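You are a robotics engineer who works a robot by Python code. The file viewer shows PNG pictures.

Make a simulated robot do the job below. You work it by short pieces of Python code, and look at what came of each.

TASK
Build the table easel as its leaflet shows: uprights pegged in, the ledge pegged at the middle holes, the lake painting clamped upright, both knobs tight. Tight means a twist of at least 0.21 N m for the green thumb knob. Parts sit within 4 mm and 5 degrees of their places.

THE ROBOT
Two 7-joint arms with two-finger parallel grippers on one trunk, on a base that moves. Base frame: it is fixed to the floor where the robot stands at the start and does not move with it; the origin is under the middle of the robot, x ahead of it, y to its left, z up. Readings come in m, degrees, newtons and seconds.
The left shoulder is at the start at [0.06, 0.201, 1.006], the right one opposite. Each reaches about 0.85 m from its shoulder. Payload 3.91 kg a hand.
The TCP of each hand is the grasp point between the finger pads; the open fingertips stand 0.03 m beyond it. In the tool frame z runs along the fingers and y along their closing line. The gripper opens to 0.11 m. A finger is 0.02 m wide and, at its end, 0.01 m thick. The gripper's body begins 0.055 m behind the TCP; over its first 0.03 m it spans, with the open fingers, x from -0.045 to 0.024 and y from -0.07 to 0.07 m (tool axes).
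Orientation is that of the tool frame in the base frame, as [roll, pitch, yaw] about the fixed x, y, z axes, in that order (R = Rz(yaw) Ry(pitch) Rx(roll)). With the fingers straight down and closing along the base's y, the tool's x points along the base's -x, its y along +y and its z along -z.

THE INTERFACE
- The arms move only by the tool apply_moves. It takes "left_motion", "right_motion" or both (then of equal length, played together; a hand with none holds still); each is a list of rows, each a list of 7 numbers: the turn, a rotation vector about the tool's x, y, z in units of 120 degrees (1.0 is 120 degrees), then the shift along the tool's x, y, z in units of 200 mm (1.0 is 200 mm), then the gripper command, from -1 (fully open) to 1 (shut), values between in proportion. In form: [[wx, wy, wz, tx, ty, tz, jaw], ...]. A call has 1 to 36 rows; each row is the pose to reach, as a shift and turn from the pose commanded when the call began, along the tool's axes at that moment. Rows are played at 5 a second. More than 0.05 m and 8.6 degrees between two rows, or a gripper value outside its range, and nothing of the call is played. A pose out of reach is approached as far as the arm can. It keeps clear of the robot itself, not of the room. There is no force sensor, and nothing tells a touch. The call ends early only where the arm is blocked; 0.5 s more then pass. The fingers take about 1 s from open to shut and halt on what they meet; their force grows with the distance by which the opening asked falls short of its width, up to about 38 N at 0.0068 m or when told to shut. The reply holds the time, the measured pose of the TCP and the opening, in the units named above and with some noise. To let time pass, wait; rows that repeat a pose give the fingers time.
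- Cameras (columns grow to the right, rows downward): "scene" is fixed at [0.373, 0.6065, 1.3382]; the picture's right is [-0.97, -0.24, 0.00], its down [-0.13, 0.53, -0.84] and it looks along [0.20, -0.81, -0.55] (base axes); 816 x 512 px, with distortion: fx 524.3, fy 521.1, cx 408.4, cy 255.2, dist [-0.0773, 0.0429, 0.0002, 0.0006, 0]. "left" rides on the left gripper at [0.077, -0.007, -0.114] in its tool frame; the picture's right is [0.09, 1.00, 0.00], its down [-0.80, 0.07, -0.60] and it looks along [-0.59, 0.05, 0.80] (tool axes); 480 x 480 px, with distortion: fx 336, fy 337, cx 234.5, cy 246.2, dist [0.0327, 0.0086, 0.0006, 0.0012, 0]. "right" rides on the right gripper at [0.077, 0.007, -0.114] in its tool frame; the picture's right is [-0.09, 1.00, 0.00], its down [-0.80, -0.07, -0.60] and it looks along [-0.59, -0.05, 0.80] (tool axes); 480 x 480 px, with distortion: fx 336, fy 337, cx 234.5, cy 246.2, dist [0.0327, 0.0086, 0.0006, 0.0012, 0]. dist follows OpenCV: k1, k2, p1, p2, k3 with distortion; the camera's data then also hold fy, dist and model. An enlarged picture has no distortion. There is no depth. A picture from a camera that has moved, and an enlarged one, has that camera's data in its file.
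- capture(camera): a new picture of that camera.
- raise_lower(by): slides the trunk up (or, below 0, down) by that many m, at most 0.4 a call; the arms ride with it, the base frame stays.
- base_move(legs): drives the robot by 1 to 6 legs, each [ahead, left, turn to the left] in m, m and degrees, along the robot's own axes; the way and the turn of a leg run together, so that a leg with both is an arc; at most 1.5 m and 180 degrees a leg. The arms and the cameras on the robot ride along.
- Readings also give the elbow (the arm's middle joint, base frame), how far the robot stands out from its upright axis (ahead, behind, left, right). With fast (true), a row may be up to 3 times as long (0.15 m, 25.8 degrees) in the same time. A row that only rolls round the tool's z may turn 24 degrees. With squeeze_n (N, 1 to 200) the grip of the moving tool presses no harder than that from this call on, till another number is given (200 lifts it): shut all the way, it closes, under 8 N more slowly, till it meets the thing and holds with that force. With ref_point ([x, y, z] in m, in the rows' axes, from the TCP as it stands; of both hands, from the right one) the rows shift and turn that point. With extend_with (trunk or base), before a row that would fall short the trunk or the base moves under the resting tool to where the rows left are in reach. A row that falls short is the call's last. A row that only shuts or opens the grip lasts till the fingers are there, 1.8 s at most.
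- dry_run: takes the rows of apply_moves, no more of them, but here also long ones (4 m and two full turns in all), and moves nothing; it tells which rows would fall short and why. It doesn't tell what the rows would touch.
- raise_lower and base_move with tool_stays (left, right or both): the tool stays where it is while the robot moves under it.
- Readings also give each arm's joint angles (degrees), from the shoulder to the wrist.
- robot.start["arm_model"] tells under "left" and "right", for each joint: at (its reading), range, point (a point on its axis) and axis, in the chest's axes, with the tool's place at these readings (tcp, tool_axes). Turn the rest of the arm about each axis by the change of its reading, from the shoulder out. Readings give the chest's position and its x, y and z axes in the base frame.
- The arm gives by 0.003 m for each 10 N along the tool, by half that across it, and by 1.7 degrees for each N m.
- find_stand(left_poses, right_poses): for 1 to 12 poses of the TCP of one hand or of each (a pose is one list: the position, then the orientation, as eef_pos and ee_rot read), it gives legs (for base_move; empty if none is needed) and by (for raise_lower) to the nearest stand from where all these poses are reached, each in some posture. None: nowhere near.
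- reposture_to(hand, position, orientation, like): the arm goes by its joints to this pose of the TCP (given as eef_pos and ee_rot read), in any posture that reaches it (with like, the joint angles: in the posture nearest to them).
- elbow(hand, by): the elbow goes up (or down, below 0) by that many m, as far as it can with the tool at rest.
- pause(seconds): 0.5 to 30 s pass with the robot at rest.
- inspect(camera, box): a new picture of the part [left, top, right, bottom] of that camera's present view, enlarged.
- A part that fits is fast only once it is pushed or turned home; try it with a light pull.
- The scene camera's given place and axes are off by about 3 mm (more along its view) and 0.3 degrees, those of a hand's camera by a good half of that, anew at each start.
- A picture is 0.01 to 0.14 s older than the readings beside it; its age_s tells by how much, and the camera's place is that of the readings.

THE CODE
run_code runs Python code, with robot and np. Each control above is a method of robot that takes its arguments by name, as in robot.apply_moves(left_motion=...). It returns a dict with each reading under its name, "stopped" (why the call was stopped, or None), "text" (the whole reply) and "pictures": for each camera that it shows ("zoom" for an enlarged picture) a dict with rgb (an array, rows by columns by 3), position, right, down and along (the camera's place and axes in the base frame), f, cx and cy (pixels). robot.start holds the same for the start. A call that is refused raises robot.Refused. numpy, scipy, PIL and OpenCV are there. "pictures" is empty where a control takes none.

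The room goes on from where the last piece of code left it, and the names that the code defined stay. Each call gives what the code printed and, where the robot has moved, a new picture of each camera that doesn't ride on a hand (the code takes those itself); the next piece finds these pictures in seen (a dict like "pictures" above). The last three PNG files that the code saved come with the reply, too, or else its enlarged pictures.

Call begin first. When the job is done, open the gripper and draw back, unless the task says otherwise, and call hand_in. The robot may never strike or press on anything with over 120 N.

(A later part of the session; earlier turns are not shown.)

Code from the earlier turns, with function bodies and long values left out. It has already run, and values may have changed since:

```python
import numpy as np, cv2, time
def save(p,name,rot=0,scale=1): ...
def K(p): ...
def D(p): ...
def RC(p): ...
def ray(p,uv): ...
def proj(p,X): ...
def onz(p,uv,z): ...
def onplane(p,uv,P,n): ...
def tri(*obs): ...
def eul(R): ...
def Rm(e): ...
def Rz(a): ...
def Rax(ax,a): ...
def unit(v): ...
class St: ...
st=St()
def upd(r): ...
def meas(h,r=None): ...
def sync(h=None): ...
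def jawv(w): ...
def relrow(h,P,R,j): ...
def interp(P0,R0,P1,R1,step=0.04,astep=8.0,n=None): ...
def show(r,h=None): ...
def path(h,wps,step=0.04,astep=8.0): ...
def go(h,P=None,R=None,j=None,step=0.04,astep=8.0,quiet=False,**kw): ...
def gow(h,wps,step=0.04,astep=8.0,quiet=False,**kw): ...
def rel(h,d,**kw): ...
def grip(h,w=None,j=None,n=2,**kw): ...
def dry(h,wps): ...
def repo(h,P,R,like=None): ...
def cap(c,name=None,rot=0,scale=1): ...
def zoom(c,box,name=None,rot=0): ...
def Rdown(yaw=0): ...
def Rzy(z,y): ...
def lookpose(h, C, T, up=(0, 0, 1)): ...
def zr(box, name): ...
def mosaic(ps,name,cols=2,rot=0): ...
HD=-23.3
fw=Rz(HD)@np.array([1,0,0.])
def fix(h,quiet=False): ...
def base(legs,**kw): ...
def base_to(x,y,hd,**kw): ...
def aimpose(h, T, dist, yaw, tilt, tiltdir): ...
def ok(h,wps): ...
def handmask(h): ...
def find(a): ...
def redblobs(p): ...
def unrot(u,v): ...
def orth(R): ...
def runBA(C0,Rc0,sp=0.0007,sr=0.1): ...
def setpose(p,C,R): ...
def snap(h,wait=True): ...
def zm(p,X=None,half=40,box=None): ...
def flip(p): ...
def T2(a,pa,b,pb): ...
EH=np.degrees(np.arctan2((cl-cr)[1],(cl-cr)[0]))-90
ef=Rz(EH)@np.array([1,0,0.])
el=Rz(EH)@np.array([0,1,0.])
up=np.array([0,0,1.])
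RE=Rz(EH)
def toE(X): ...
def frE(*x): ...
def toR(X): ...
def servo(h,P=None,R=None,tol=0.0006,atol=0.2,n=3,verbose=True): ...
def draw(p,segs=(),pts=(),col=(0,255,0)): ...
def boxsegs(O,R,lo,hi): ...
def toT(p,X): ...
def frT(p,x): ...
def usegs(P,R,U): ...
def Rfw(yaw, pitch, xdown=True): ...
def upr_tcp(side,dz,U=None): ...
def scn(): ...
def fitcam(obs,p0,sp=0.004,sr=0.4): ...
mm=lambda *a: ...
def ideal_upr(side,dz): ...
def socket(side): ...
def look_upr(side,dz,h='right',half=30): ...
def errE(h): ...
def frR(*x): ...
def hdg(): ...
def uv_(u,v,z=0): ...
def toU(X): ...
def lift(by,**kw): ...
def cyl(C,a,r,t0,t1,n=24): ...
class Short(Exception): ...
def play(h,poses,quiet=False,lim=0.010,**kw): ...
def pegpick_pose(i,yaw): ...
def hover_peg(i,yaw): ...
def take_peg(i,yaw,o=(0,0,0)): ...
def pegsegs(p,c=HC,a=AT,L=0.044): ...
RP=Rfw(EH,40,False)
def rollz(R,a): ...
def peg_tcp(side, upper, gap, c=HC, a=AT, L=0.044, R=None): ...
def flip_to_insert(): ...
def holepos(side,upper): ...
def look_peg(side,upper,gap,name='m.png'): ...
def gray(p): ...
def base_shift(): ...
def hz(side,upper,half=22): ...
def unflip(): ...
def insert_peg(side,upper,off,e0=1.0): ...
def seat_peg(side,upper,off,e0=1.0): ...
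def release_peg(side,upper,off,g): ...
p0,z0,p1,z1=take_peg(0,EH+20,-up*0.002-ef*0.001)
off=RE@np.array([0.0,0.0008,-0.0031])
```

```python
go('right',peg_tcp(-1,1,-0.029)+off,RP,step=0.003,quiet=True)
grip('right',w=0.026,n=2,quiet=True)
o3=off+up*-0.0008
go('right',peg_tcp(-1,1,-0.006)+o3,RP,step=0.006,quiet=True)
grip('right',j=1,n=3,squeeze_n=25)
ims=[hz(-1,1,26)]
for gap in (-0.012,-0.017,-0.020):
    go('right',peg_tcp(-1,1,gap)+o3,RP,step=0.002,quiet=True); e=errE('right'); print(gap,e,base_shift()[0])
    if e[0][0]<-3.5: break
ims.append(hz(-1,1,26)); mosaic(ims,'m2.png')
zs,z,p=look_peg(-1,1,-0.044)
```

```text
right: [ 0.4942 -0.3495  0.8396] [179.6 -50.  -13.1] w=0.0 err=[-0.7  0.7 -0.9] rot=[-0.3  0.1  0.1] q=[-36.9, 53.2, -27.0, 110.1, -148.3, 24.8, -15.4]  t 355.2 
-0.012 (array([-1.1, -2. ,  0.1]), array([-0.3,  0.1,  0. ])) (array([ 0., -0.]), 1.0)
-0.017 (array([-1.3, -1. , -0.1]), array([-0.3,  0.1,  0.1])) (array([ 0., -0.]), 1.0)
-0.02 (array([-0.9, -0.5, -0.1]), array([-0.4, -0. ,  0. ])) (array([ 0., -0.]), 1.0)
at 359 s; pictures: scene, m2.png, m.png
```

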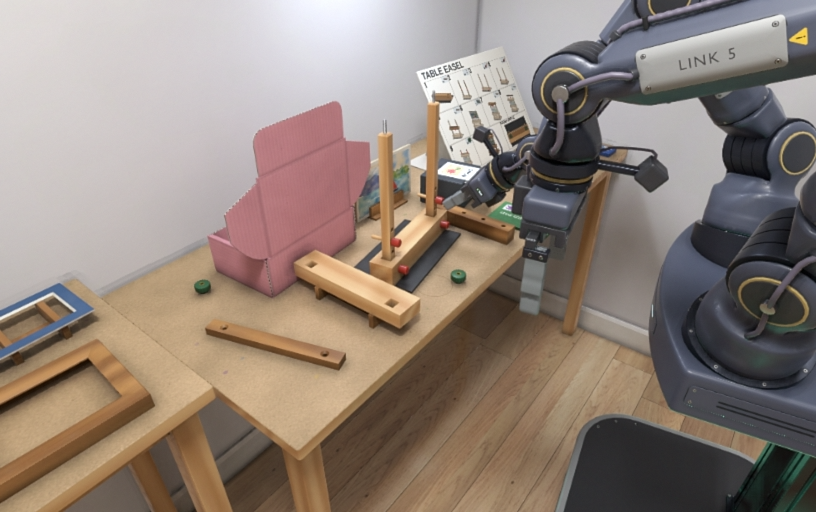

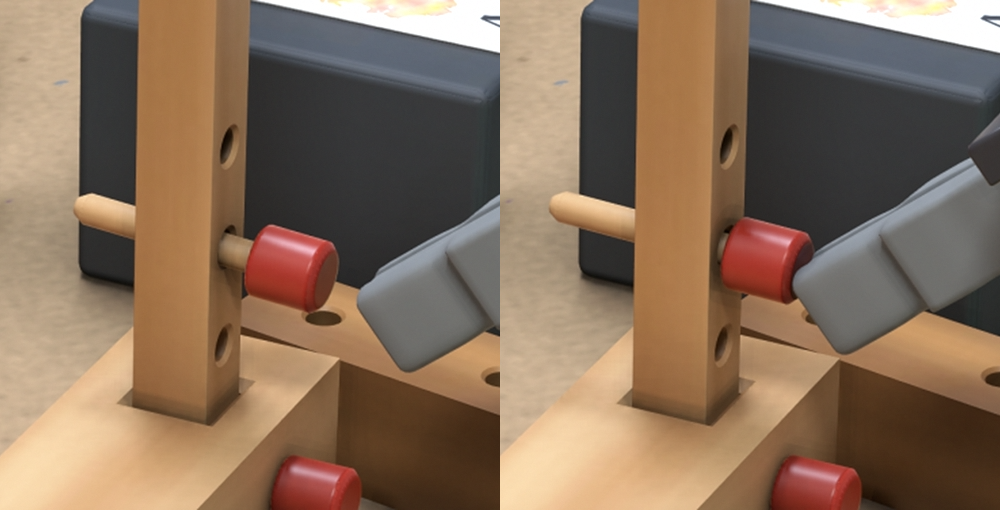

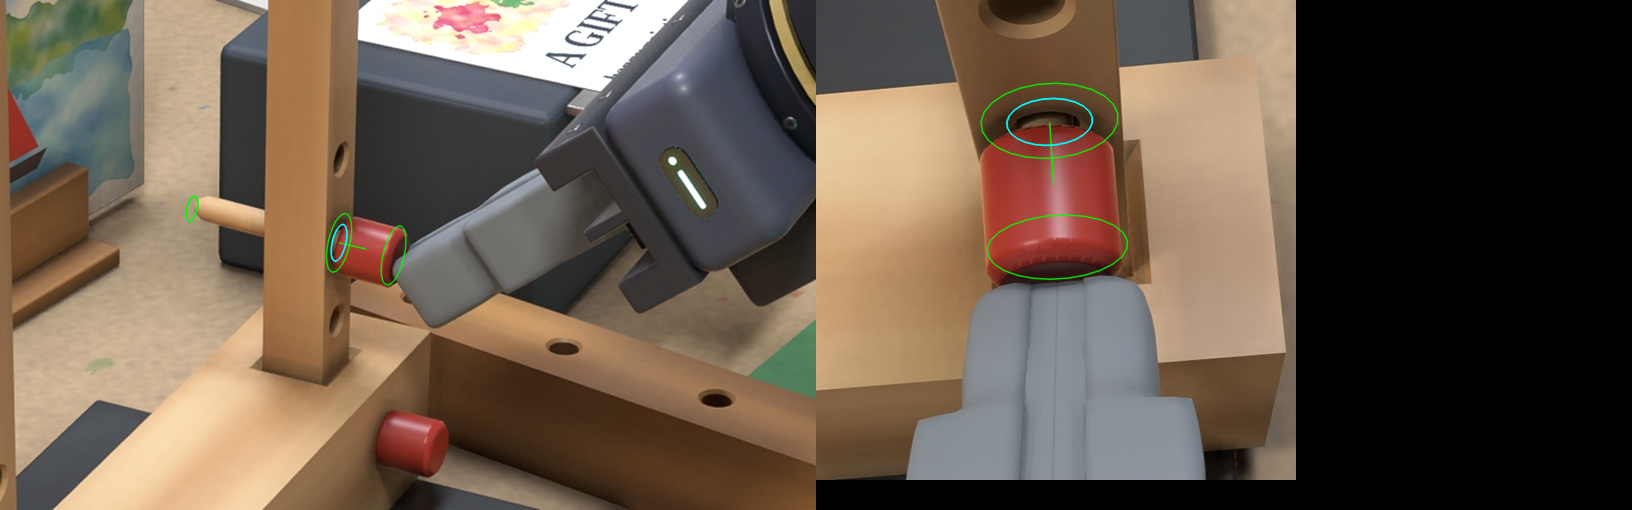

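```python
for gap in (-0.0225,-0.0245,-0.0255):
    go('right',peg_tcp(-1,1,gap)+o3,RP,step=0.002,quiet=True); e=errE('right'); print(gap,e,base_shift()[0])
    if e[0][0]<-3.5: break
ims=[hz(-1,1,26)]
go('right',peg_tcp(-1,1,-0.012)+o3,RP,step=0.003,quiet=True)
rel('right',-ef*0.04+up*0.04,quiet=True)
ims+=[hz(-1,1,26),hz(1,1,26)]; mosaic(ims,'m2.png',cols=3)
unflip()
go('right',frR(0.33,-0.30,1.0),Rdown(EH),j=-1)
```

```text
-0.0225 (array([-0.3, -1.7,  0.4]), array([-0.4, -0. ,  0. ])) (array([ 0., -0.]), 1.0)
-0.0245 (array([-1.6, -0.3,  1.7]), array([-0.3,  0.1,  0. ])) (array([ 0., -0.]), 1.0)
-0.0255 (array([-2.4, -0.4,  1.6]), array([-0.3,  0.1,  0. ])) (array([ 0., -0.]), 1.0)
right: [ 0.4183 -0.2863  0.9332] [179.6 -49.9 -13.1] w=0.0 err=[0.7 0.8 0.1] rot=[-0.2  0.2  0.1] q=[-71.8, 44.0, -48.3, 122.1, -120.5, 13.7, -29.4]  t 363.4 
right: [ 0.416  -0.287   0.9326] [-179.8   50.1  166.3] w=0.0 err=[-1.6  0.1 -0.5] rot=[-0.1 -0.1 -0.4] q=[-41.9, 33.3, -10.2, 122.3, -109.3, 35.7, 127.6]  t 366.2 
right: [ 0.2091 -0.4987  1.0005] [-179.9    0.3  166.6] w=0.1098 err=[-1.5  3.3  0.5] rot=[-0.2 -0.3  0.1] q=[-13.4, -3.8, -16.8, 115.6, -22.9, 68.0, 5.4]  t 368.4
at 368 s; pictures: scene, m2.png
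```

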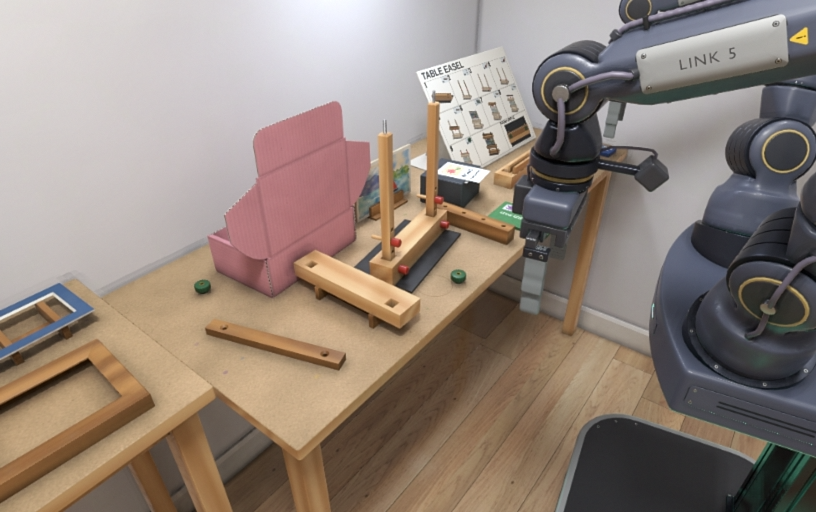

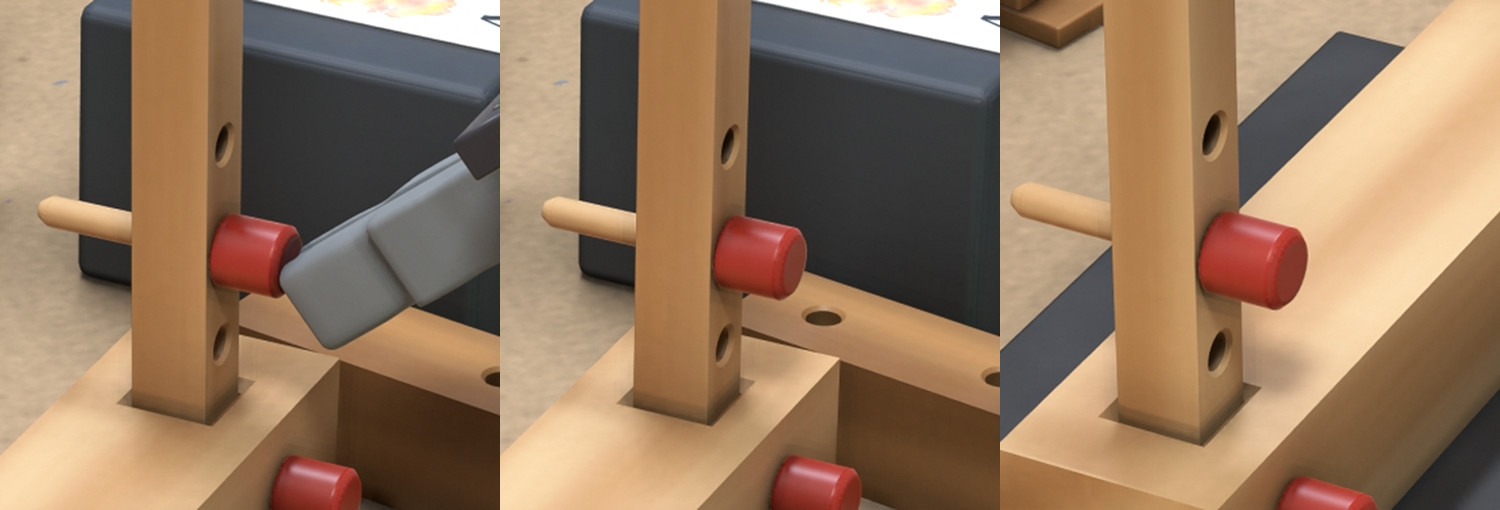

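```python
sync(); go('left',frR(0.28,0.26,1.03),Rdown(EH))
base_to(-0.02,-0.36,-20)
LC=np.array([0.375,-0.765,0.77]); ld=unit([0.099,0.225,0])
P,R=aimpose('right',LC,0.31,HD,10,HD); print(P,ok('right',[(P,R)]))
go('right',P,R)
p=snap('right'); La=flip(zm(p,LC+ld*0.09,55)); Lb=flip(zm(p,LC-ld*0.09,55)); Lf=flip(p)
P,R=aimpose('right',LC,0.32,HD,50,HD); print(P,ok('right',[(P,R)]))
go('right',P,R)
p=snap('right'); Ma=flip(zm(p,LC+ld*0.09,55)); Mb=flip(zm(p,LC-ld*0.09,55)); Mf=flip(p)
mosaic([La,Lb,Ma,Mb],'m.png'); mosaic([Lf,Mf],'m2.png')
```

```text
left: [0.2904 0.0556 1.0302] [179.9   0.3 166.5] w=0.1099 err=[0.6 1.  0.2] rot=[ 0.  -0.3 -0. ] q=[-20.6, -14.0, -12.2, 120.5, -23.5, 77.3, 14.7]  t 369.3 
[-0.0202, -0.3622, -20.5] [0.374, 0.287, 0.41, 0.385] None
left: [ 0.3335 -0.2111  1.0297] [-179.9    0.1  159.3] w=0.1099 err=[0. 0. 0.] rot=[0. 0. 0.] q=[-20.5, -14.0, -12.3, 120.5, -23.3, 77.4, 14.6] right: [ 0.1844 -0.752   1.0001] [-179.9    0.2  159.3] w=0.1098 err=[0. 0. 0.] rot=[0. 0. 0.] q=[-13.4, -3.8, -16.8, 115.6, -23.0, 68.2, 5.5]  t 371.6 
[ 0.3788 -0.7742  0.952 ] (True, 'every row is in reach')
right: [ 0.3812 -0.7741  0.9527] [-179.9   -7.9  156.6] w=0.1098 err=[2.4 0.1 0.7] rot=[-0.   0.2 -0.1] q=[-9.8, 36.5, -14.5, 76.0, -11.7, 75.9, 5.5]  t 373.2 
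[ 0.2628 -0.7243  0.9204] (True, 'every row is in reach')
right: [ 0.2619 -0.7248  0.9233] [-179.8   32.7  157. ] w=0.1098 err=[-0.9 -0.5  2.9] rot=[-0.3 -0.3  0.2] q=[-30.3, 4.4, -32.0, 136.6, -72.1, 16.2, 62.3]  t 375.3
at 376 s; pictures: scene, m.png, m2.png
```

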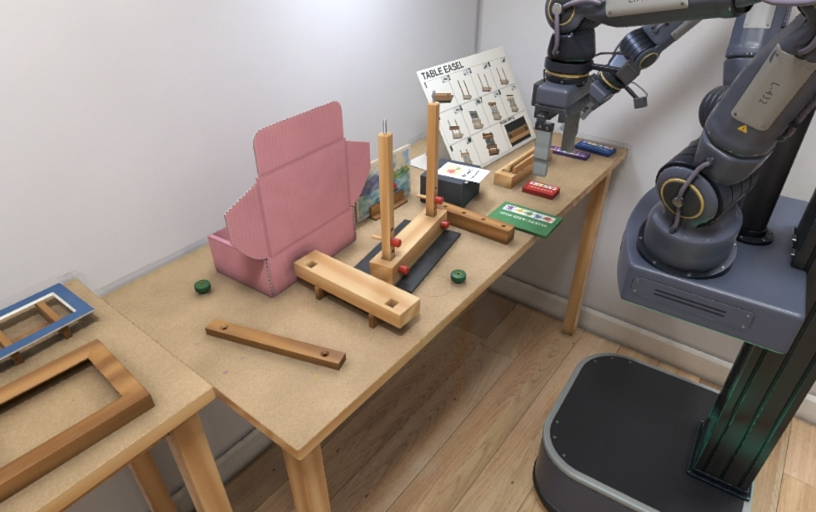

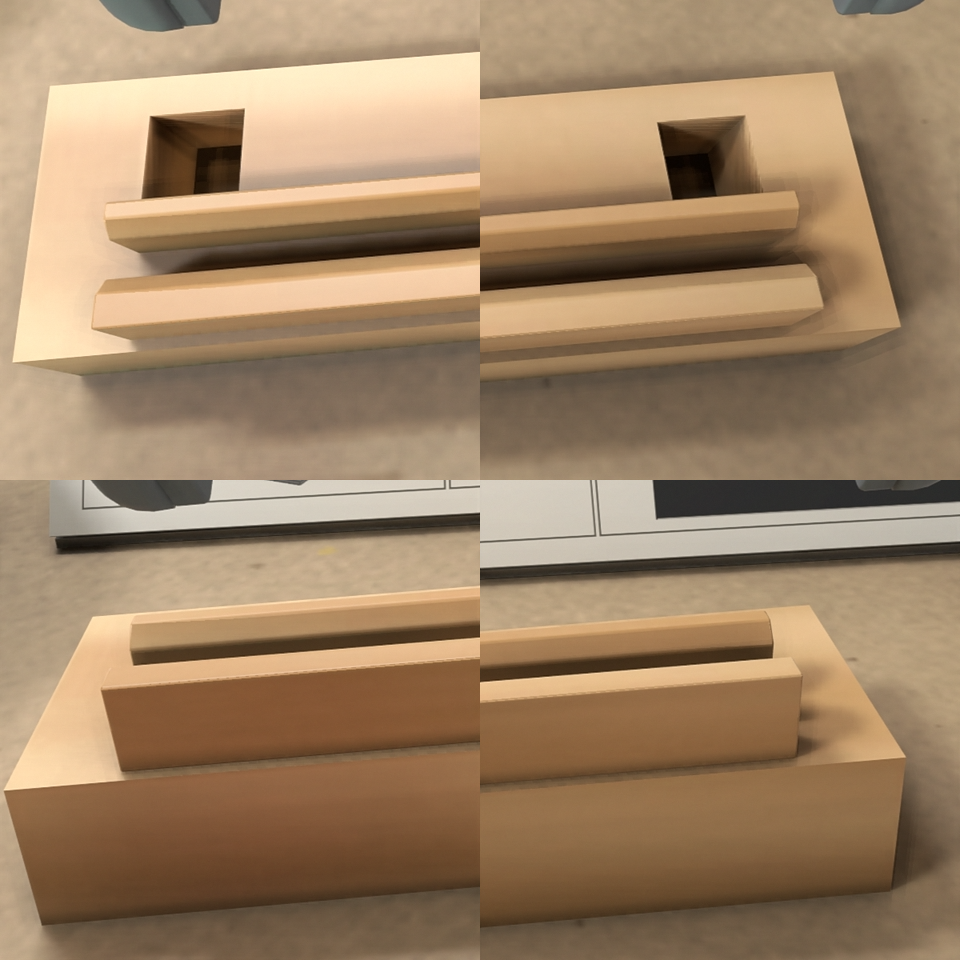

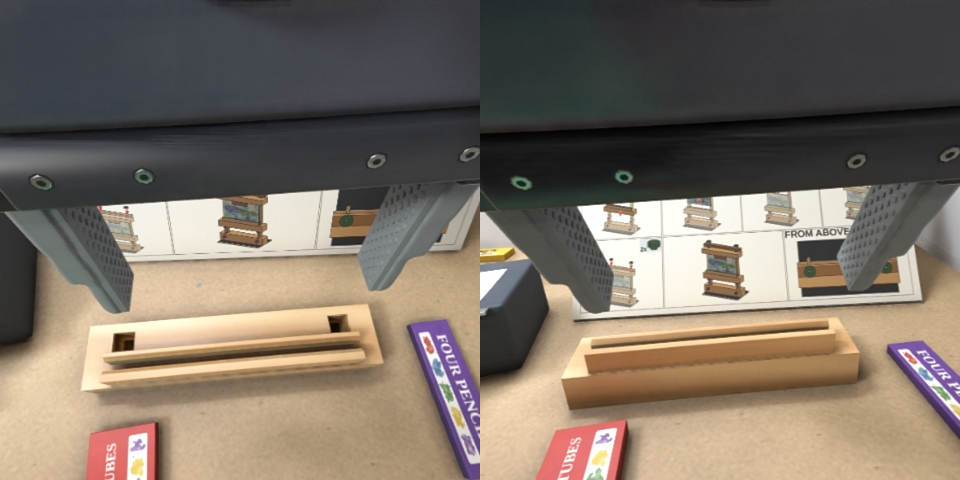

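```python
c_bl=T2(La,(50,86),Ma,(92,137)); c_fl=T2(La,(12,361),Ma,(4,311)); c_br=T2(Lb,(353,72),Mb,(329,125)); c_fr=T2(Lb,(421,327),Mb,(426,278))
for c in (c_bl,c_fl,c_br,c_fr): print(c)
zl=np.mean([c[0][2] for c in (c_bl,c_fl,c_br,c_fr)])
ly=unit((c_bl[0]+c_fl[0]-c_br[0]-c_fr[0])*[1,1,0]); lyaw=np.degrees(np.arctan2(ly[1],ly[0]))-90; RL=Rz(lyaw)
LO=np.mean([c[0] for c in (c_bl,c_fl,c_br,c_fr)],0); print(LO,lyaw)
tL=lambda X: np.round((X-LO)@RL*1000,1)
for c in (c_bl,c_fl,c_br,c_fr): print(tL(c[0]))
print('holeL',[tL(onz(La,u,zl)) for u in [(149,116),(245,109)]],'holeR',[tL(onz(Lb,u,zl)) for u in [(177,123),(265,116)]])
print('front rail L: top front, top back(chamfer start), base',[tL(T2(La,a,Ma,b)[0]) for a,b in [((92,328),(103,208)),((95,294),(113,188)),((131,339),(122,291))]])
print('front rail R',[tL(T2(Lb,a,Mb,b)[0]) for a,b in [((343,308),(322,196)),((334,277),(313,178)),((314,319),(317,276))]])
print('back rail L',[tL(T2(La,a,Ma,b)[0]) for a,b in [((106,203),(133,137)),((105,219),(131,143)),((106,240),(130,171))]])
print('back rail R',[tL(T2(Lb,a,Mb,b)[0]) for a,b in [((314,191),(286,130)),((319,207),(291,136)),((318,227),(294,162))]])
print('bottom',tL(T2(La,(80,375),Ma,(43,445))[0]))
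print('front rail inner edge',tL(onz(La,(104,280),zl+0.012)),tL(onz(Lb,(327,264),zl+0.012)))
```

```text
(array([ 0.4556, -0.6601,  0.7745]), np.float64(0.00022270148481811836))
(array([ 0.4096, -0.6396,  0.7741]), np.float64(6.946828931625122e-05))
(array([ 0.3549, -0.8875,  0.7743]), np.float64(5.186199306212151e-05))
(array([ 0.3086, -0.8672,  0.774 ]), np.float64(1.5968784849472685e-05))
[ 0.3822 -0.7636  0.7742] -23.901396525146268
[ 25.2 124.4   0.2]
[-25.2 124.5  -0.2]
[  25.3 -124.3    0.1]
[ -25.3 -124.5   -0.2]
holeL [array([ 17.7, 103.9,   0. ]), array([17.6, 85. ,  0. ])] holeR [array([ 17.6, -85.3,   0. ]), array([  17.6, -103.7,    0. ])]
front rail L: top front, top back(chamfer start), base [array([-23.2, 102.9,  19.9]), array([-17.6, 103. ,  19.9]), array([-23.3, 103. ,   0.5])]
front rail R [array([ -23.1, -103.3,   19.5]), array([ -17.7, -103.3,   19.6]), array([ -22.2, -104.1,   -0.2])]
back rail L [array([ -2.3, 103.5,  19.6]), array([ -5.2, 102.9,  20.4]), array([ -8. , 103.5,  16. ])]
back rail R [array([  -2.1, -103.3,   19.8]), array([  -5.3, -103.2,   20.6]), array([  -8.1, -103.4,   16.4])]
bottom [-25.3 124.3 -33.6]
front rail inner edge [-14.2 104.7  12. ] [ -14.1 -104.9   12. ]
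at 376 s; pictures: none, as the robot has not moved
```

```python
RGl=Rdown(lyaw+90); Gl=LO+RL@np.array([0,-0.042,0.006])
def ledge_segs(O,R):
    s=boxsegs(O,R,(-0.02525,-0.1244,-0.034),(0.02525,0.1244,0))
    s+=boxsegs(O,R,(-0.0232,-0.103,0.02),(-0.0022,0.103,0.02))
    for sd in (1,-1): s+=boxsegs(O,R,(-0.001,sd*0.0944-0.0093,0),(0.0176,sd*0.0944+0.0093,0))
    return s
sync('right')
go('right',Gl+[0,0,0.15]-fw*0.04,RGl,j=jawv(0.075))
go('right',Gl+[0,0,0.06],RGl,step=0.025)
p=snap('right'); print(p['tcp'][0]-st.cmd['right'][0])
save(draw(flip(p),ledge_segs(LO,RL)),'l.png',scale=1.6)
```

```text
right: [ 0.33   -0.7876  0.9274] [ 179.9    0.  -113.8] w=0.0755 err=[ 1.6 -1.4 -2.8] rot=[0.  0.1 0.1] q=[-1.2, 25.9, -6.6, 94.5, -19.9, 59.6, -81.3]  t 378.7 
right: [ 0.3649 -0.8015  0.8381] [ 179.9    0.1 -114.1] w=0.0755 err=[-0.3  0.5 -2.1] rot=[ 0.1  0.1 -0.2] q=[2.8, 40.1, -6.8, 89.1, -20.2, 49.9, -81.4]  t 379.9 
[ 0.0005 -0.0005 -0.0025]
at 380 s; pictures: scene, l.png
```

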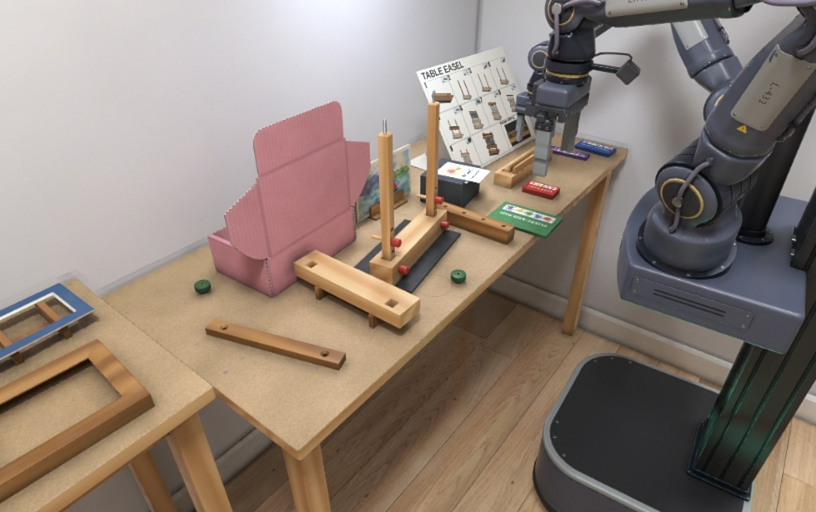

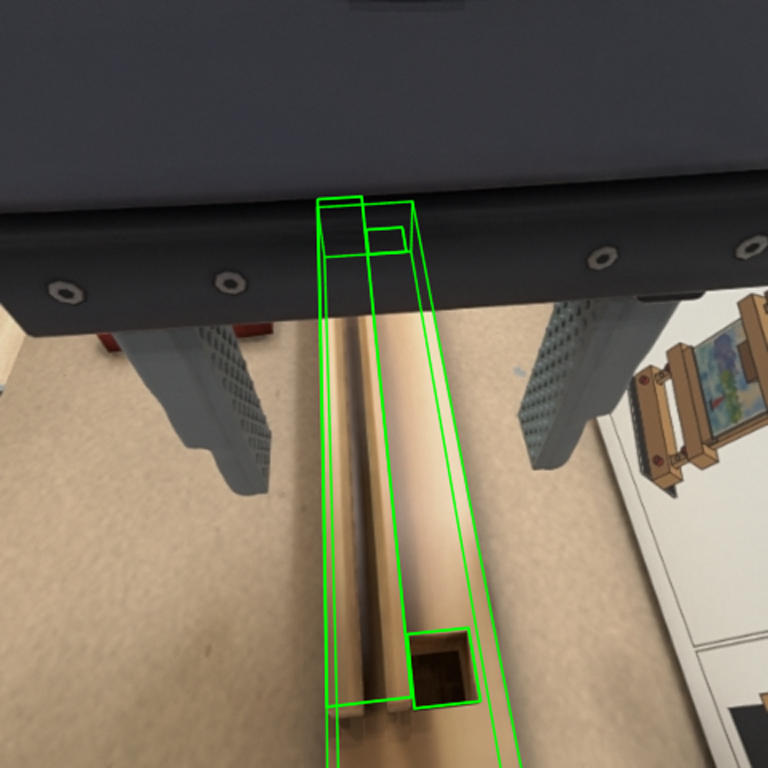

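```python
go('right',Gl+[0,0,0.001],RGl,step=0.015)
grip('right',j=1,n=3,squeeze_n=200)
p0=snap('right')
LinR=(toT(p0,LO),p0['tcp'][1].T@RL); print(LinR)
go('right',Gl+[0,0,0.015],RGl,step=0.005,quiet=True); go('right',Gl+[0,0,0.06],RGl,step=0.015)
p1=snap('right')
def held(p,T): return p['tcp'][0]+p['tcp'][1]@T[0],p['tcp'][1]@T[1]
mosaic([draw(flip(p),ledge_segs(*held(p,LinR))) for p in (p0,p1)],'m.png')
```

```text
right: [ 0.3651 -0.8019  0.7789] [ 179.9    0.1 -114.1] w=0.0755 err=[-0.1  0.1 -2.3] rot=[ 0.1  0.1 -0.2] q=[5.0, 46.8, -7.4, 89.5, -21.4, 42.4, -80.7]  t 381.6 
right: [ 0.3653 -0.8023  0.7787] [ 179.9    0.1 -114.1] w=0.0508 err=[ 0.1 -0.3 -2.5] rot=[ 0.1  0.1 -0.2] q=[5.1, 46.9, -7.4, 89.3, -21.4, 42.5, -80.8]  t 382.9 
(array([-0.0421,  0.0006,  0.0047]), array([[-0.0007, -1.    , -0.0024],
       [-1.    ,  0.0007,  0.003 ],
       [-0.003 ,  0.0024, -1.    ]]))
right: [ 0.3658 -0.8016  0.8368] [ 179.8   -0.1 -113.9] w=0.0508 err=[ 0.6  0.4 -3.4] rot=[-0.   0.2  0. ] q=[3.0, 40.3, -6.4, 88.9, -20.8, 50.2, -81.0]  t 385.6
at 386 s; pictures: scene, m.png
```

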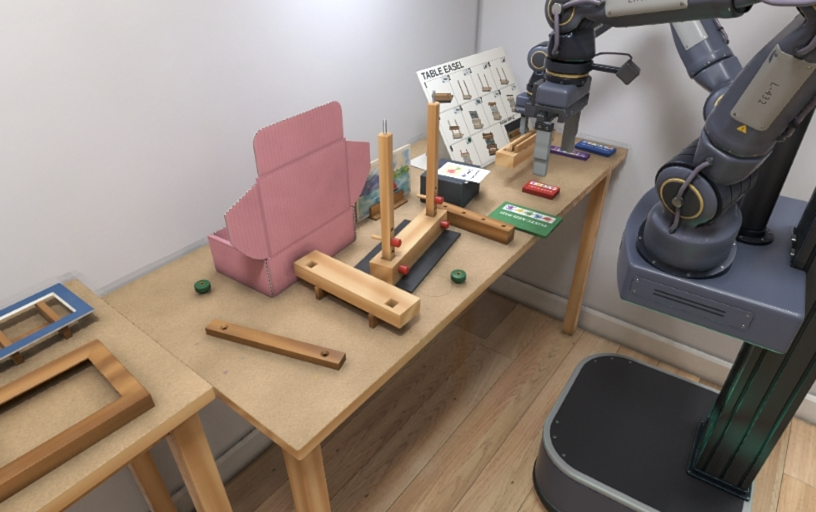

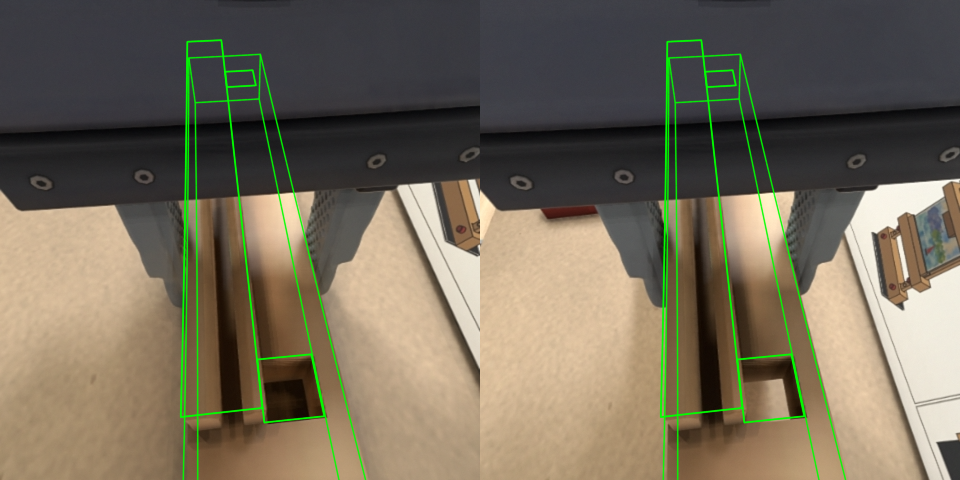

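```python
go('right',Gl+[0,0,0.19]-fw*0.10,RGl,step=0.025)
base_to(-0.08,-0.14,EH)
HO=frE(-0.115,-0.0,0.16)
def tcp_for(O,R,T): 
    Rt=R@T[1].T; return O-Rt@T[0],Rt
Ph,Rh=tcp_for(HO,RE,LinR)
RLf=Rzy(ef,up)   # left: fingers forward, closing vertically, camera on the left
gL=np.array([-0.026,0.004,-0.007])  # left TCP in the ledge frame
print(RLf)
print(ok('right',[(Ph,Rh)]))
PLh=HO+RE@gL
print(ok('left',[(frE(-0.20,0.22,0.19),Rfw(EH,45)),(frE(-0.20,0.12,0.16),RLf),(PLh-ef*0.05,RLf),(PLh,RLf),(PLh+up*0.17,RLf),(frE(-0.035,0,0.32),RLf),(frE(-0.035,0,0.07),RLf)]))
```

```text
right: [ 0.2748 -0.7616  0.9689] [ 179.8   -0.1 -113.9] w=0.0508 err=[ 1.5  0.9 -1.3] rot=[-0.   0.2  0. ] q=[-2.7, 13.8, -4.9, 103.9, -21.3, 63.4, -78.7]  t 387.9 
[-0.083, -0.1404, -13.3] [0.475, 0.287, 0.41, 0.377] None
left: [0.2526 0.0527 1.0293] [-179.8    0.1  166.6] w=0.1099 err=[0. 0. 0.] rot=[0. 0. 0.] q=[-20.5, -14.0, -12.3, 120.5, -23.3, 77.4, 14.5] right: [ 0.2641 -0.5004  0.9692] [ 179.7    0.2 -106.7] w=0.0508 err=[0. 0. 0.] rot=[0. 0. 0.] q=[-2.5, 13.8, -4.9, 103.9, -20.9, 63.2, -79.1]  t 390.2 
[[ 0.2332  0.      0.9724]
 [ 0.9724  0.     -0.2332]
 [-0.      1.      0.    ]]
(True, 'every row is in reach')
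(True, 'every row is in reach')
at 390 s; pictures: scene
```

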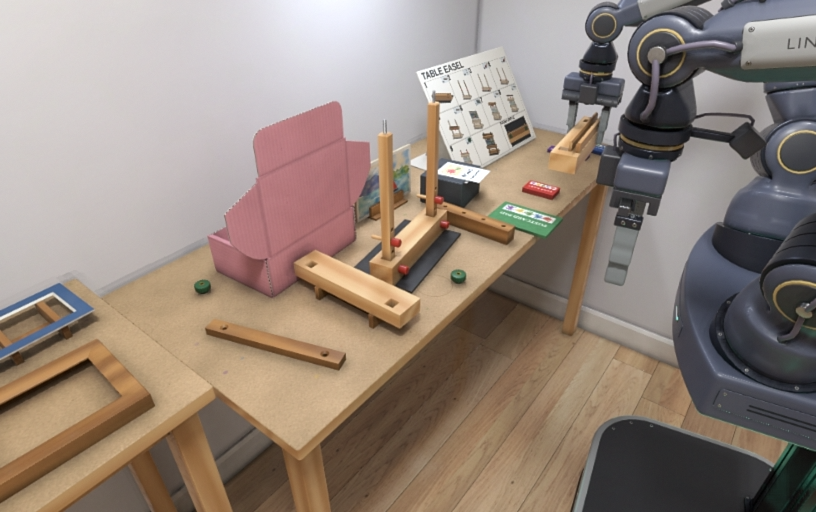

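```python
go('right',Ph,Rh,step=0.03)
gow('left',[(frE(-0.22,0.25,0.19),Rfw(EH,45)),(frE(-0.215,0.16,0.16),RLf,jawv(0.085))],astep=7)
go('left',PLh-ef*0.06,RLf,step=0.03)
print(st.last['left_elbow'],st.last['right_elbow'])
pr=snap('right'); pl=snap('left')
Oh,Rlh=held(pr,LinR); print(toE(Oh),eul(RE.T@Rlh))
s=scn(); zs=zm(s,HO,90)
mosaic([draw(zs,ledge_segs(Oh,Rlh)),draw(pl,ledge_segs(Oh,Rlh))],'m.png')
```

```text
right: [ 0.4633 -0.2912  0.9581] [-179.9    0.  -103.9] w=0.0508 err=[-0.5 -1.1  0.4] rot=[-0.2 -0.2 -0.4] q=[-22.7, 50.8, 2.2, 62.8, -20.7, 75.7, -58.4]  t 392.7 
left: [ 0.4117 -0.0682  0.9532] [89.8 -0.1 76.6] w=0.0849 err=[-1.4  1.8  0.1] rot=[ 0.1 -0.2  0.1] q=[-64.3, 91.0, -73.2, 143.7, 15.9, -81.2, -29.4]  t 399.4 
left: [ 0.3869 -0.2255  0.9451] [89.9 -0.1 76.6] w=0.0849 err=[-3.4 -0.5 -1. ] rot=[ 0.1 -0.1  0.1] q=[-87.2, 82.9, -56.1, 129.2, 44.5, -52.3, -60.2]  t 401.4 
[-0.0302, -0.25, 1.1576] [0.1728, -0.3851, 1.2408]
[-0.1153 -0.0024  0.1605] [ 0.0151 -0.3188 -0.3054]
at 402 s; pictures: scene, m.png
```

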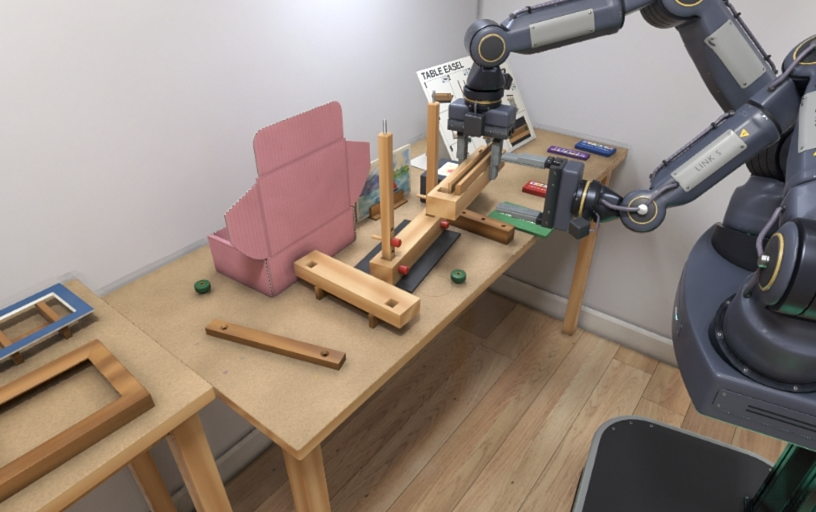

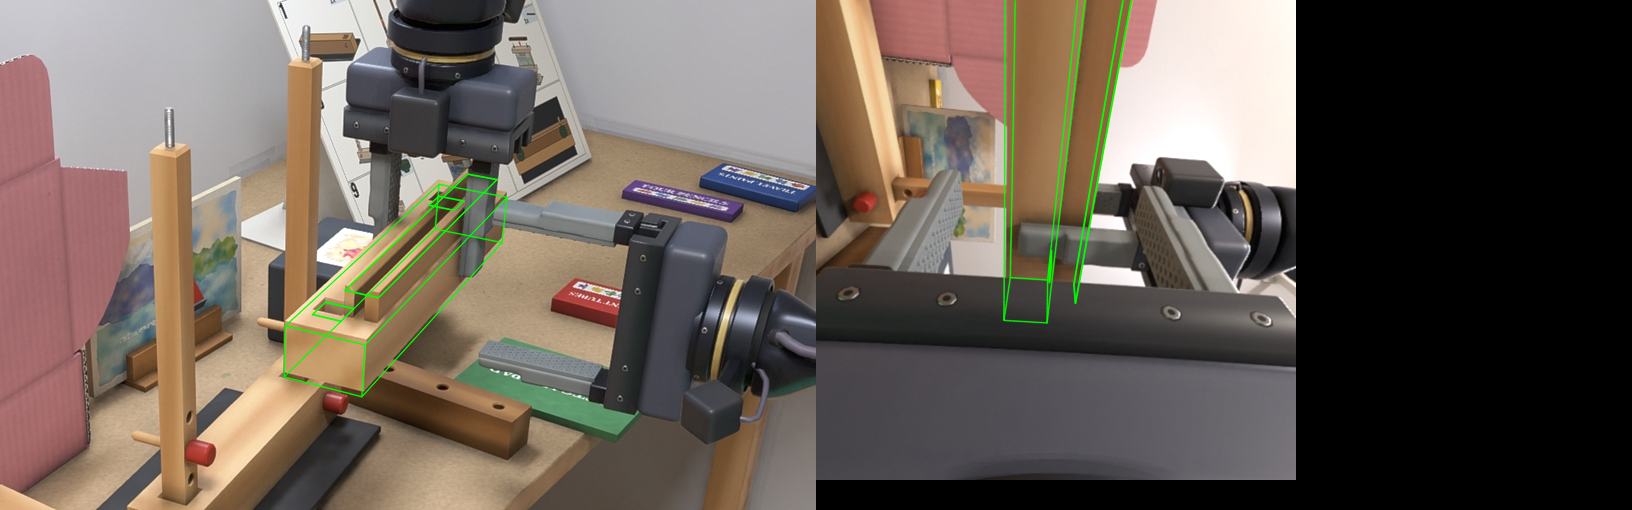

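```python
sync('left')
gL=np.array([-0.028,0.004,-0.007]); PLh=Oh+Rlh@gL; RLh=Rlh@RE.T@RLf
go('left',PLh-ef*0.05,RLh,j=jawv(0.072))
go('left',PLh-ef*0.015,RLh,step=0.012); go('left',PLh,RLh,step=0.006)
pl=snap('left'); print(np.round((pl['tcp'][0]-PLh)@RE*1000,1))
s=scn(); zs=zm(s,HO+up*0.02,55)
mosaic([zs,draw(pl,ledge_segs(Oh,Rlh))],'m.png')
```

```text
left: [ 0.3989 -0.2283  0.947 ] [89.9 -0.1 76. ] w=0.072 err=[1.6 0.7 0.5] rot=[ 0.1  0.2 -0.2] q=[-85.4, 82.4, -57.1, 127.8, 41.9, -52.5, -59.8]  t 403.2 
left: [ 0.4344 -0.2368  0.9463] [90.  -0.2 76.1] w=0.072 err=[ 3.   0.4 -0.2] rot=[ 0.3  0.3 -0.1] q=[-80.0, 82.6, -59.1, 122.1, 38.3, -51.2, -60.0]  t 404.2 
left: [ 0.4481 -0.2361  0.9472] [90.  -0.2 76.1] w=0.072 err=[2.1 4.6 0.7] rot=[ 0.3  0.3 -0.1] q=[-77.7, 82.7, -59.7, 120.0, 36.9, -50.9, -59.9]  t 405.8 
[1.8 3.3 1.3]
at 406 s; pictures: scene, m.png
```

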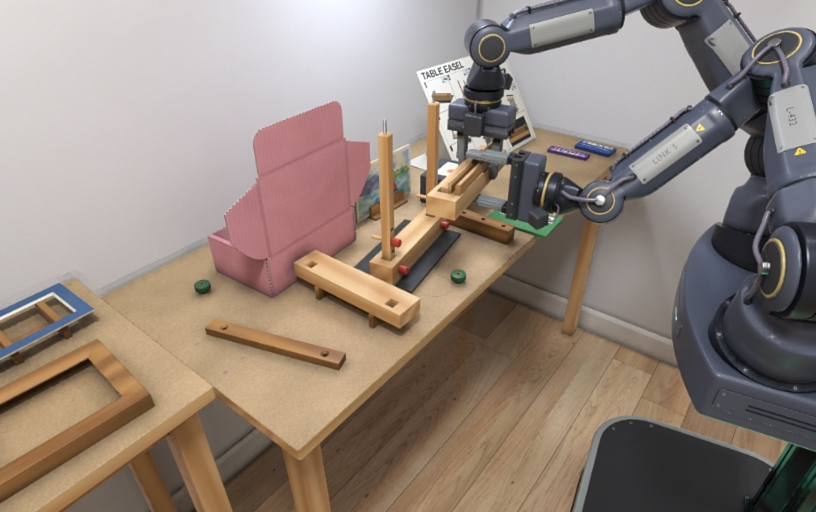

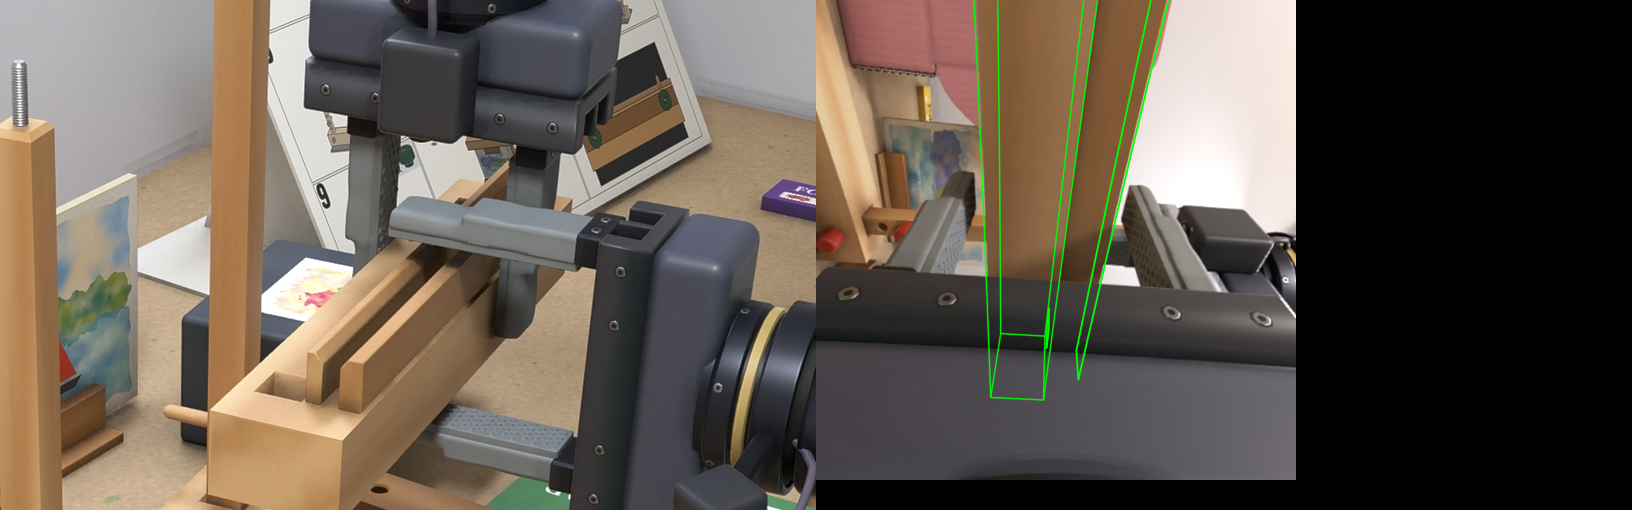

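```python
go('left',PLh-el*0.004-up*0.001,RLh,step=0.006,quiet=True)
grip('left',j=1,n=3,squeeze_n=200)
pl=snap('left'); pr=snap('right'); Oh,Rlh=held(pr,LinR); print(toE(Oh),eul(RE.T@Rlh),errE('right'),errE('left'))
LinL=(toT(pl,Oh),pl['tcp'][1].T@Rlh); print(LinL)
grip('right',w=0.075,n=3)
rel('right',up*0.07,step=0.02)
rel('right',up*0.02-el*0.2-ef*0.06)
pl=snap('left'); print(errE('left'),st.last['left_grip_width'])
s=scn(); zs=zm(s,HO,75)
sg=ledge_segs(*held(pl,LinL))
mosaic([draw(zs,sg),draw(pl,sg)],'m.png')
```

```text
left: [ 0.447  -0.2419  0.947 ] [90.  -0.2 76.1] w=0.0536 err=[2.  2.7 1.5] rot=[ 0.3  0.3 -0.1] q=[-78.2, 83.0, -59.6, 119.5, 37.7, -50.2, -60.4]  t 408.3 
[-0.1155 -0.0024  0.1603] [-0.0037 -0.309  -0.2301] (array([-1.1, -2.4, -0.1]), array([-0. , -0.3, -0.3])) (array([1.3, 3. , 1.5]), array([ 0.2,  0.3, -0.1]))
(array([-0.0025,  0.0059,  0.0261]), array([[ 0.0037,  1.    ,  0.0039],
       [ 0.0062, -0.004 ,  1.    ],
       [ 1.    , -0.0037, -0.0062]]))
right: [ 0.4634 -0.2905  0.9583] [ 180.     0.1 -103.8] w=0.0745 err=[-0.4 -0.4  0.6] rot=[-0.1 -0.2 -0.3] q=[-22.8, 50.9, 2.3, 62.4, -20.6, 76.1, -58.5]  t 411.2 
right: [ 0.4641 -0.2899  1.0274] [-179.9    0.1 -103.8] w=0.0745 err=[ 0.3  0.2 -0.3] rot=[-0.1 -0.3 -0.3] q=[-22.6, 49.0, 8.1, 54.1, -23.7, 87.3, -57.8]  t 412.5 
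right: [ 0.3565 -0.4704  1.047 ] [-179.9    0.3 -103.8] w=0.0745 err=[-2.3  0.1 -0.7] rot=[ 0.1 -0.3 -0.3] q=[-4.2, 24.5, 6.2, 78.0, -22.4, 81.6, -75.5]  t 414.2 
(array([1.8, 2.8, 1.1]), array([ 0.2,  0.5, -0.2])) 0.0536
at 415 s; pictures: scene, m.png
```

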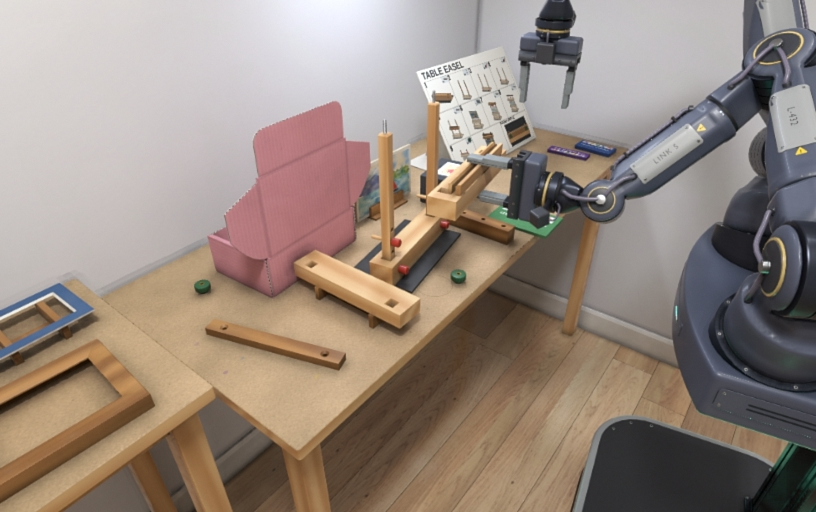

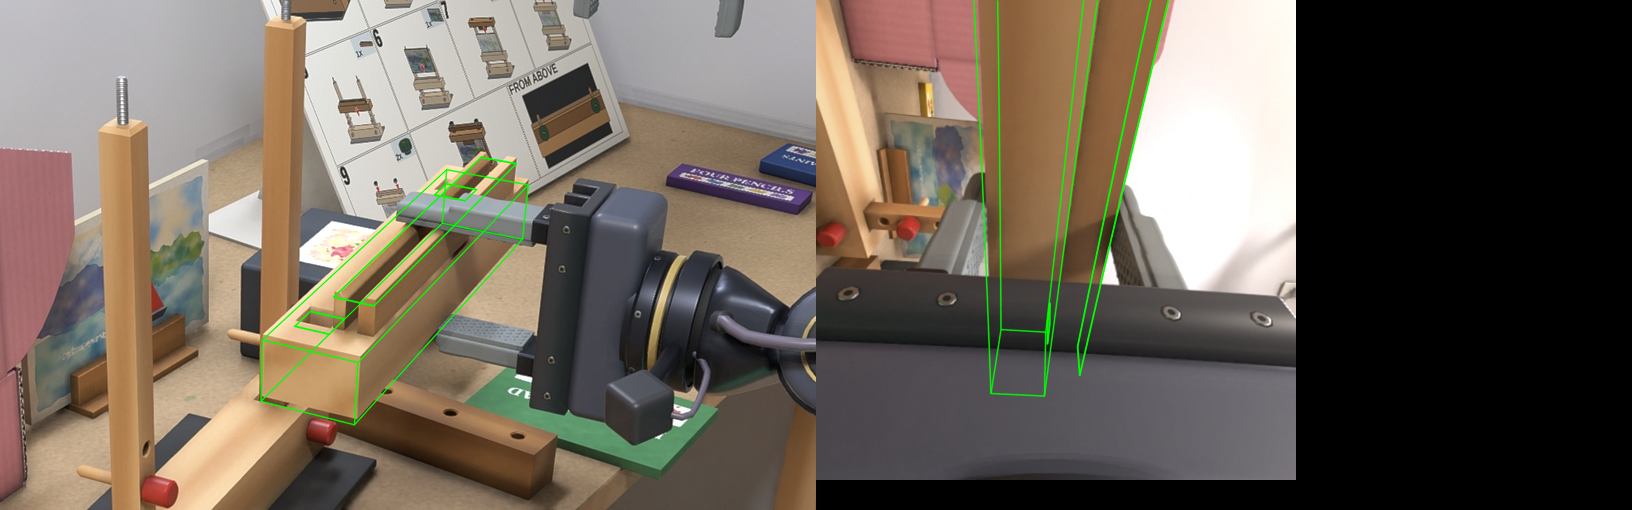

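```python
LinL=(np.array([-0.0025,0.007,0.0261]),RLf.T@Rz(EH-0.2))
sync()
def ledge_at(zb,dx=0,dy=0,dyaw=0):  # zb: height of the ledge's underside over the base top
    return tcp_for(frE(-0.0083+dx,dy,zb+0.034),Rz(EH+dyaw),LinL)
go('left',*ledge_at(0.285,dx=-0.10),step=0.03)
go('left',*ledge_at(0.285),step=0.02)
P,R=lookpose('right',frE(-0.22,-0.30,0.17),frE(0,-0.02,0.265),up=(0,0,1)); print(toE(P),eul(R))
P2,R2_=lookpose('right',frE(-0.22,-0.30,0.17),frE(0,-0.02,0.265),up=(0,0,-1)); print(toE(P2),eul(R2_))
print(ok('right',[(P,R)]),ok('right',[(P2,R2_)]))
```

```text
left: [ 0.4543 -0.2407  1.1052] [89.8 -0.1 76.6] w=0.0536 err=[-0.4  1.4  0.1] rot=[ 0.1 -0.2 -0.1] q=[-88.7, 62.6, -76.5, 116.5, 26.0, -30.7, -70.6]  t 416.2 
left: [ 0.5509 -0.2643  1.1051] [89.8 -0.1 76.6] w=0.0536 err=[-1.   1.1 -0. ] rot=[ 0.1 -0.2 -0.1] q=[-71.6, 65.8, -71.9, 97.8, 22.6, -27.0, -68.9]  t 417.7 
[-0.1405 -0.1875  0.1667] [   0.      -57.3175 -141.6453]
[-0.1418 -0.2118  0.2413] [-180.       87.1932 -141.6453]
(True, 'every row is in reach') (True, 'every row is in reach')
at 418 s; pictures: scene
```

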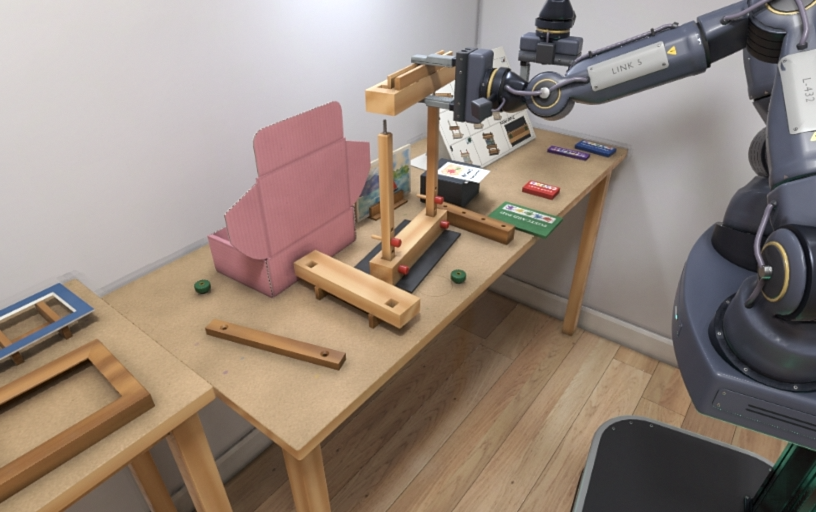

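```python
go('right',P2,R2_,j=-1,astep=7)
def look_ledge(zb,half=45):
    pr=snap('right'); s=scn(); O=frE(-0.0083,0,zb+0.034); sg=ledge_segs(O,RE)
    for sd in (1,-1): sg+=boxsegs(O,RE,(-0.001,sd*0.0944-0.0093,-0.034),(0.0176,sd*0.0944+0.0093,-0.034))
    us=ideal_upr(1,0)+ideal_upr(-1,0)+[(frE(0,sd*0.0942,0.242),frE(0,sd*0.0942,0.2675)) for sd in (1,-1)]
    zs_=[flip(zm(pr,frE(0,sd*0.0942,zb-0.005),half*(1 if sd<0 else 0.75))) for sd in (1,-1)]
    zz=[zm(s,frE(0,sd*0.0942,zb+0.005),43) for sd in (1,-1)]
    mosaic([draw(draw(q,sg),us,col=(0,255,255)) for q in zs_]+[draw(draw(q,sg),us,col=(0,255,255))['rgb'][:480,168:648] for q in zz],'m.png'); return zs_,zz
go('left',*ledge_at(0.274),step=0.01)
zs_,zz=look_ledge(0.274)
```

```text
right: [ 0.3999 -0.4471  1.0345] [ 177.6   87.3 -143.6] w=0.1098 err=[2.4 1.6 0. ] rot=[ 0.2 -0.   0.4] q=[43.1, 28.4, 29.8, 108.2, 82.2, 50.9, -142.4]  t 421.5 
left: [ 0.5503 -0.2651  1.0929] [89.8 -0.1 76.7] w=0.0536 err=[-1.6  0.3 -1.2] rot=[ 0.1 -0.2 -0. ] q=[-71.2, 67.0, -71.2, 98.4, 23.2, -28.4, -68.4]  t 422.4
at 423 s; pictures: scene, m.png
```

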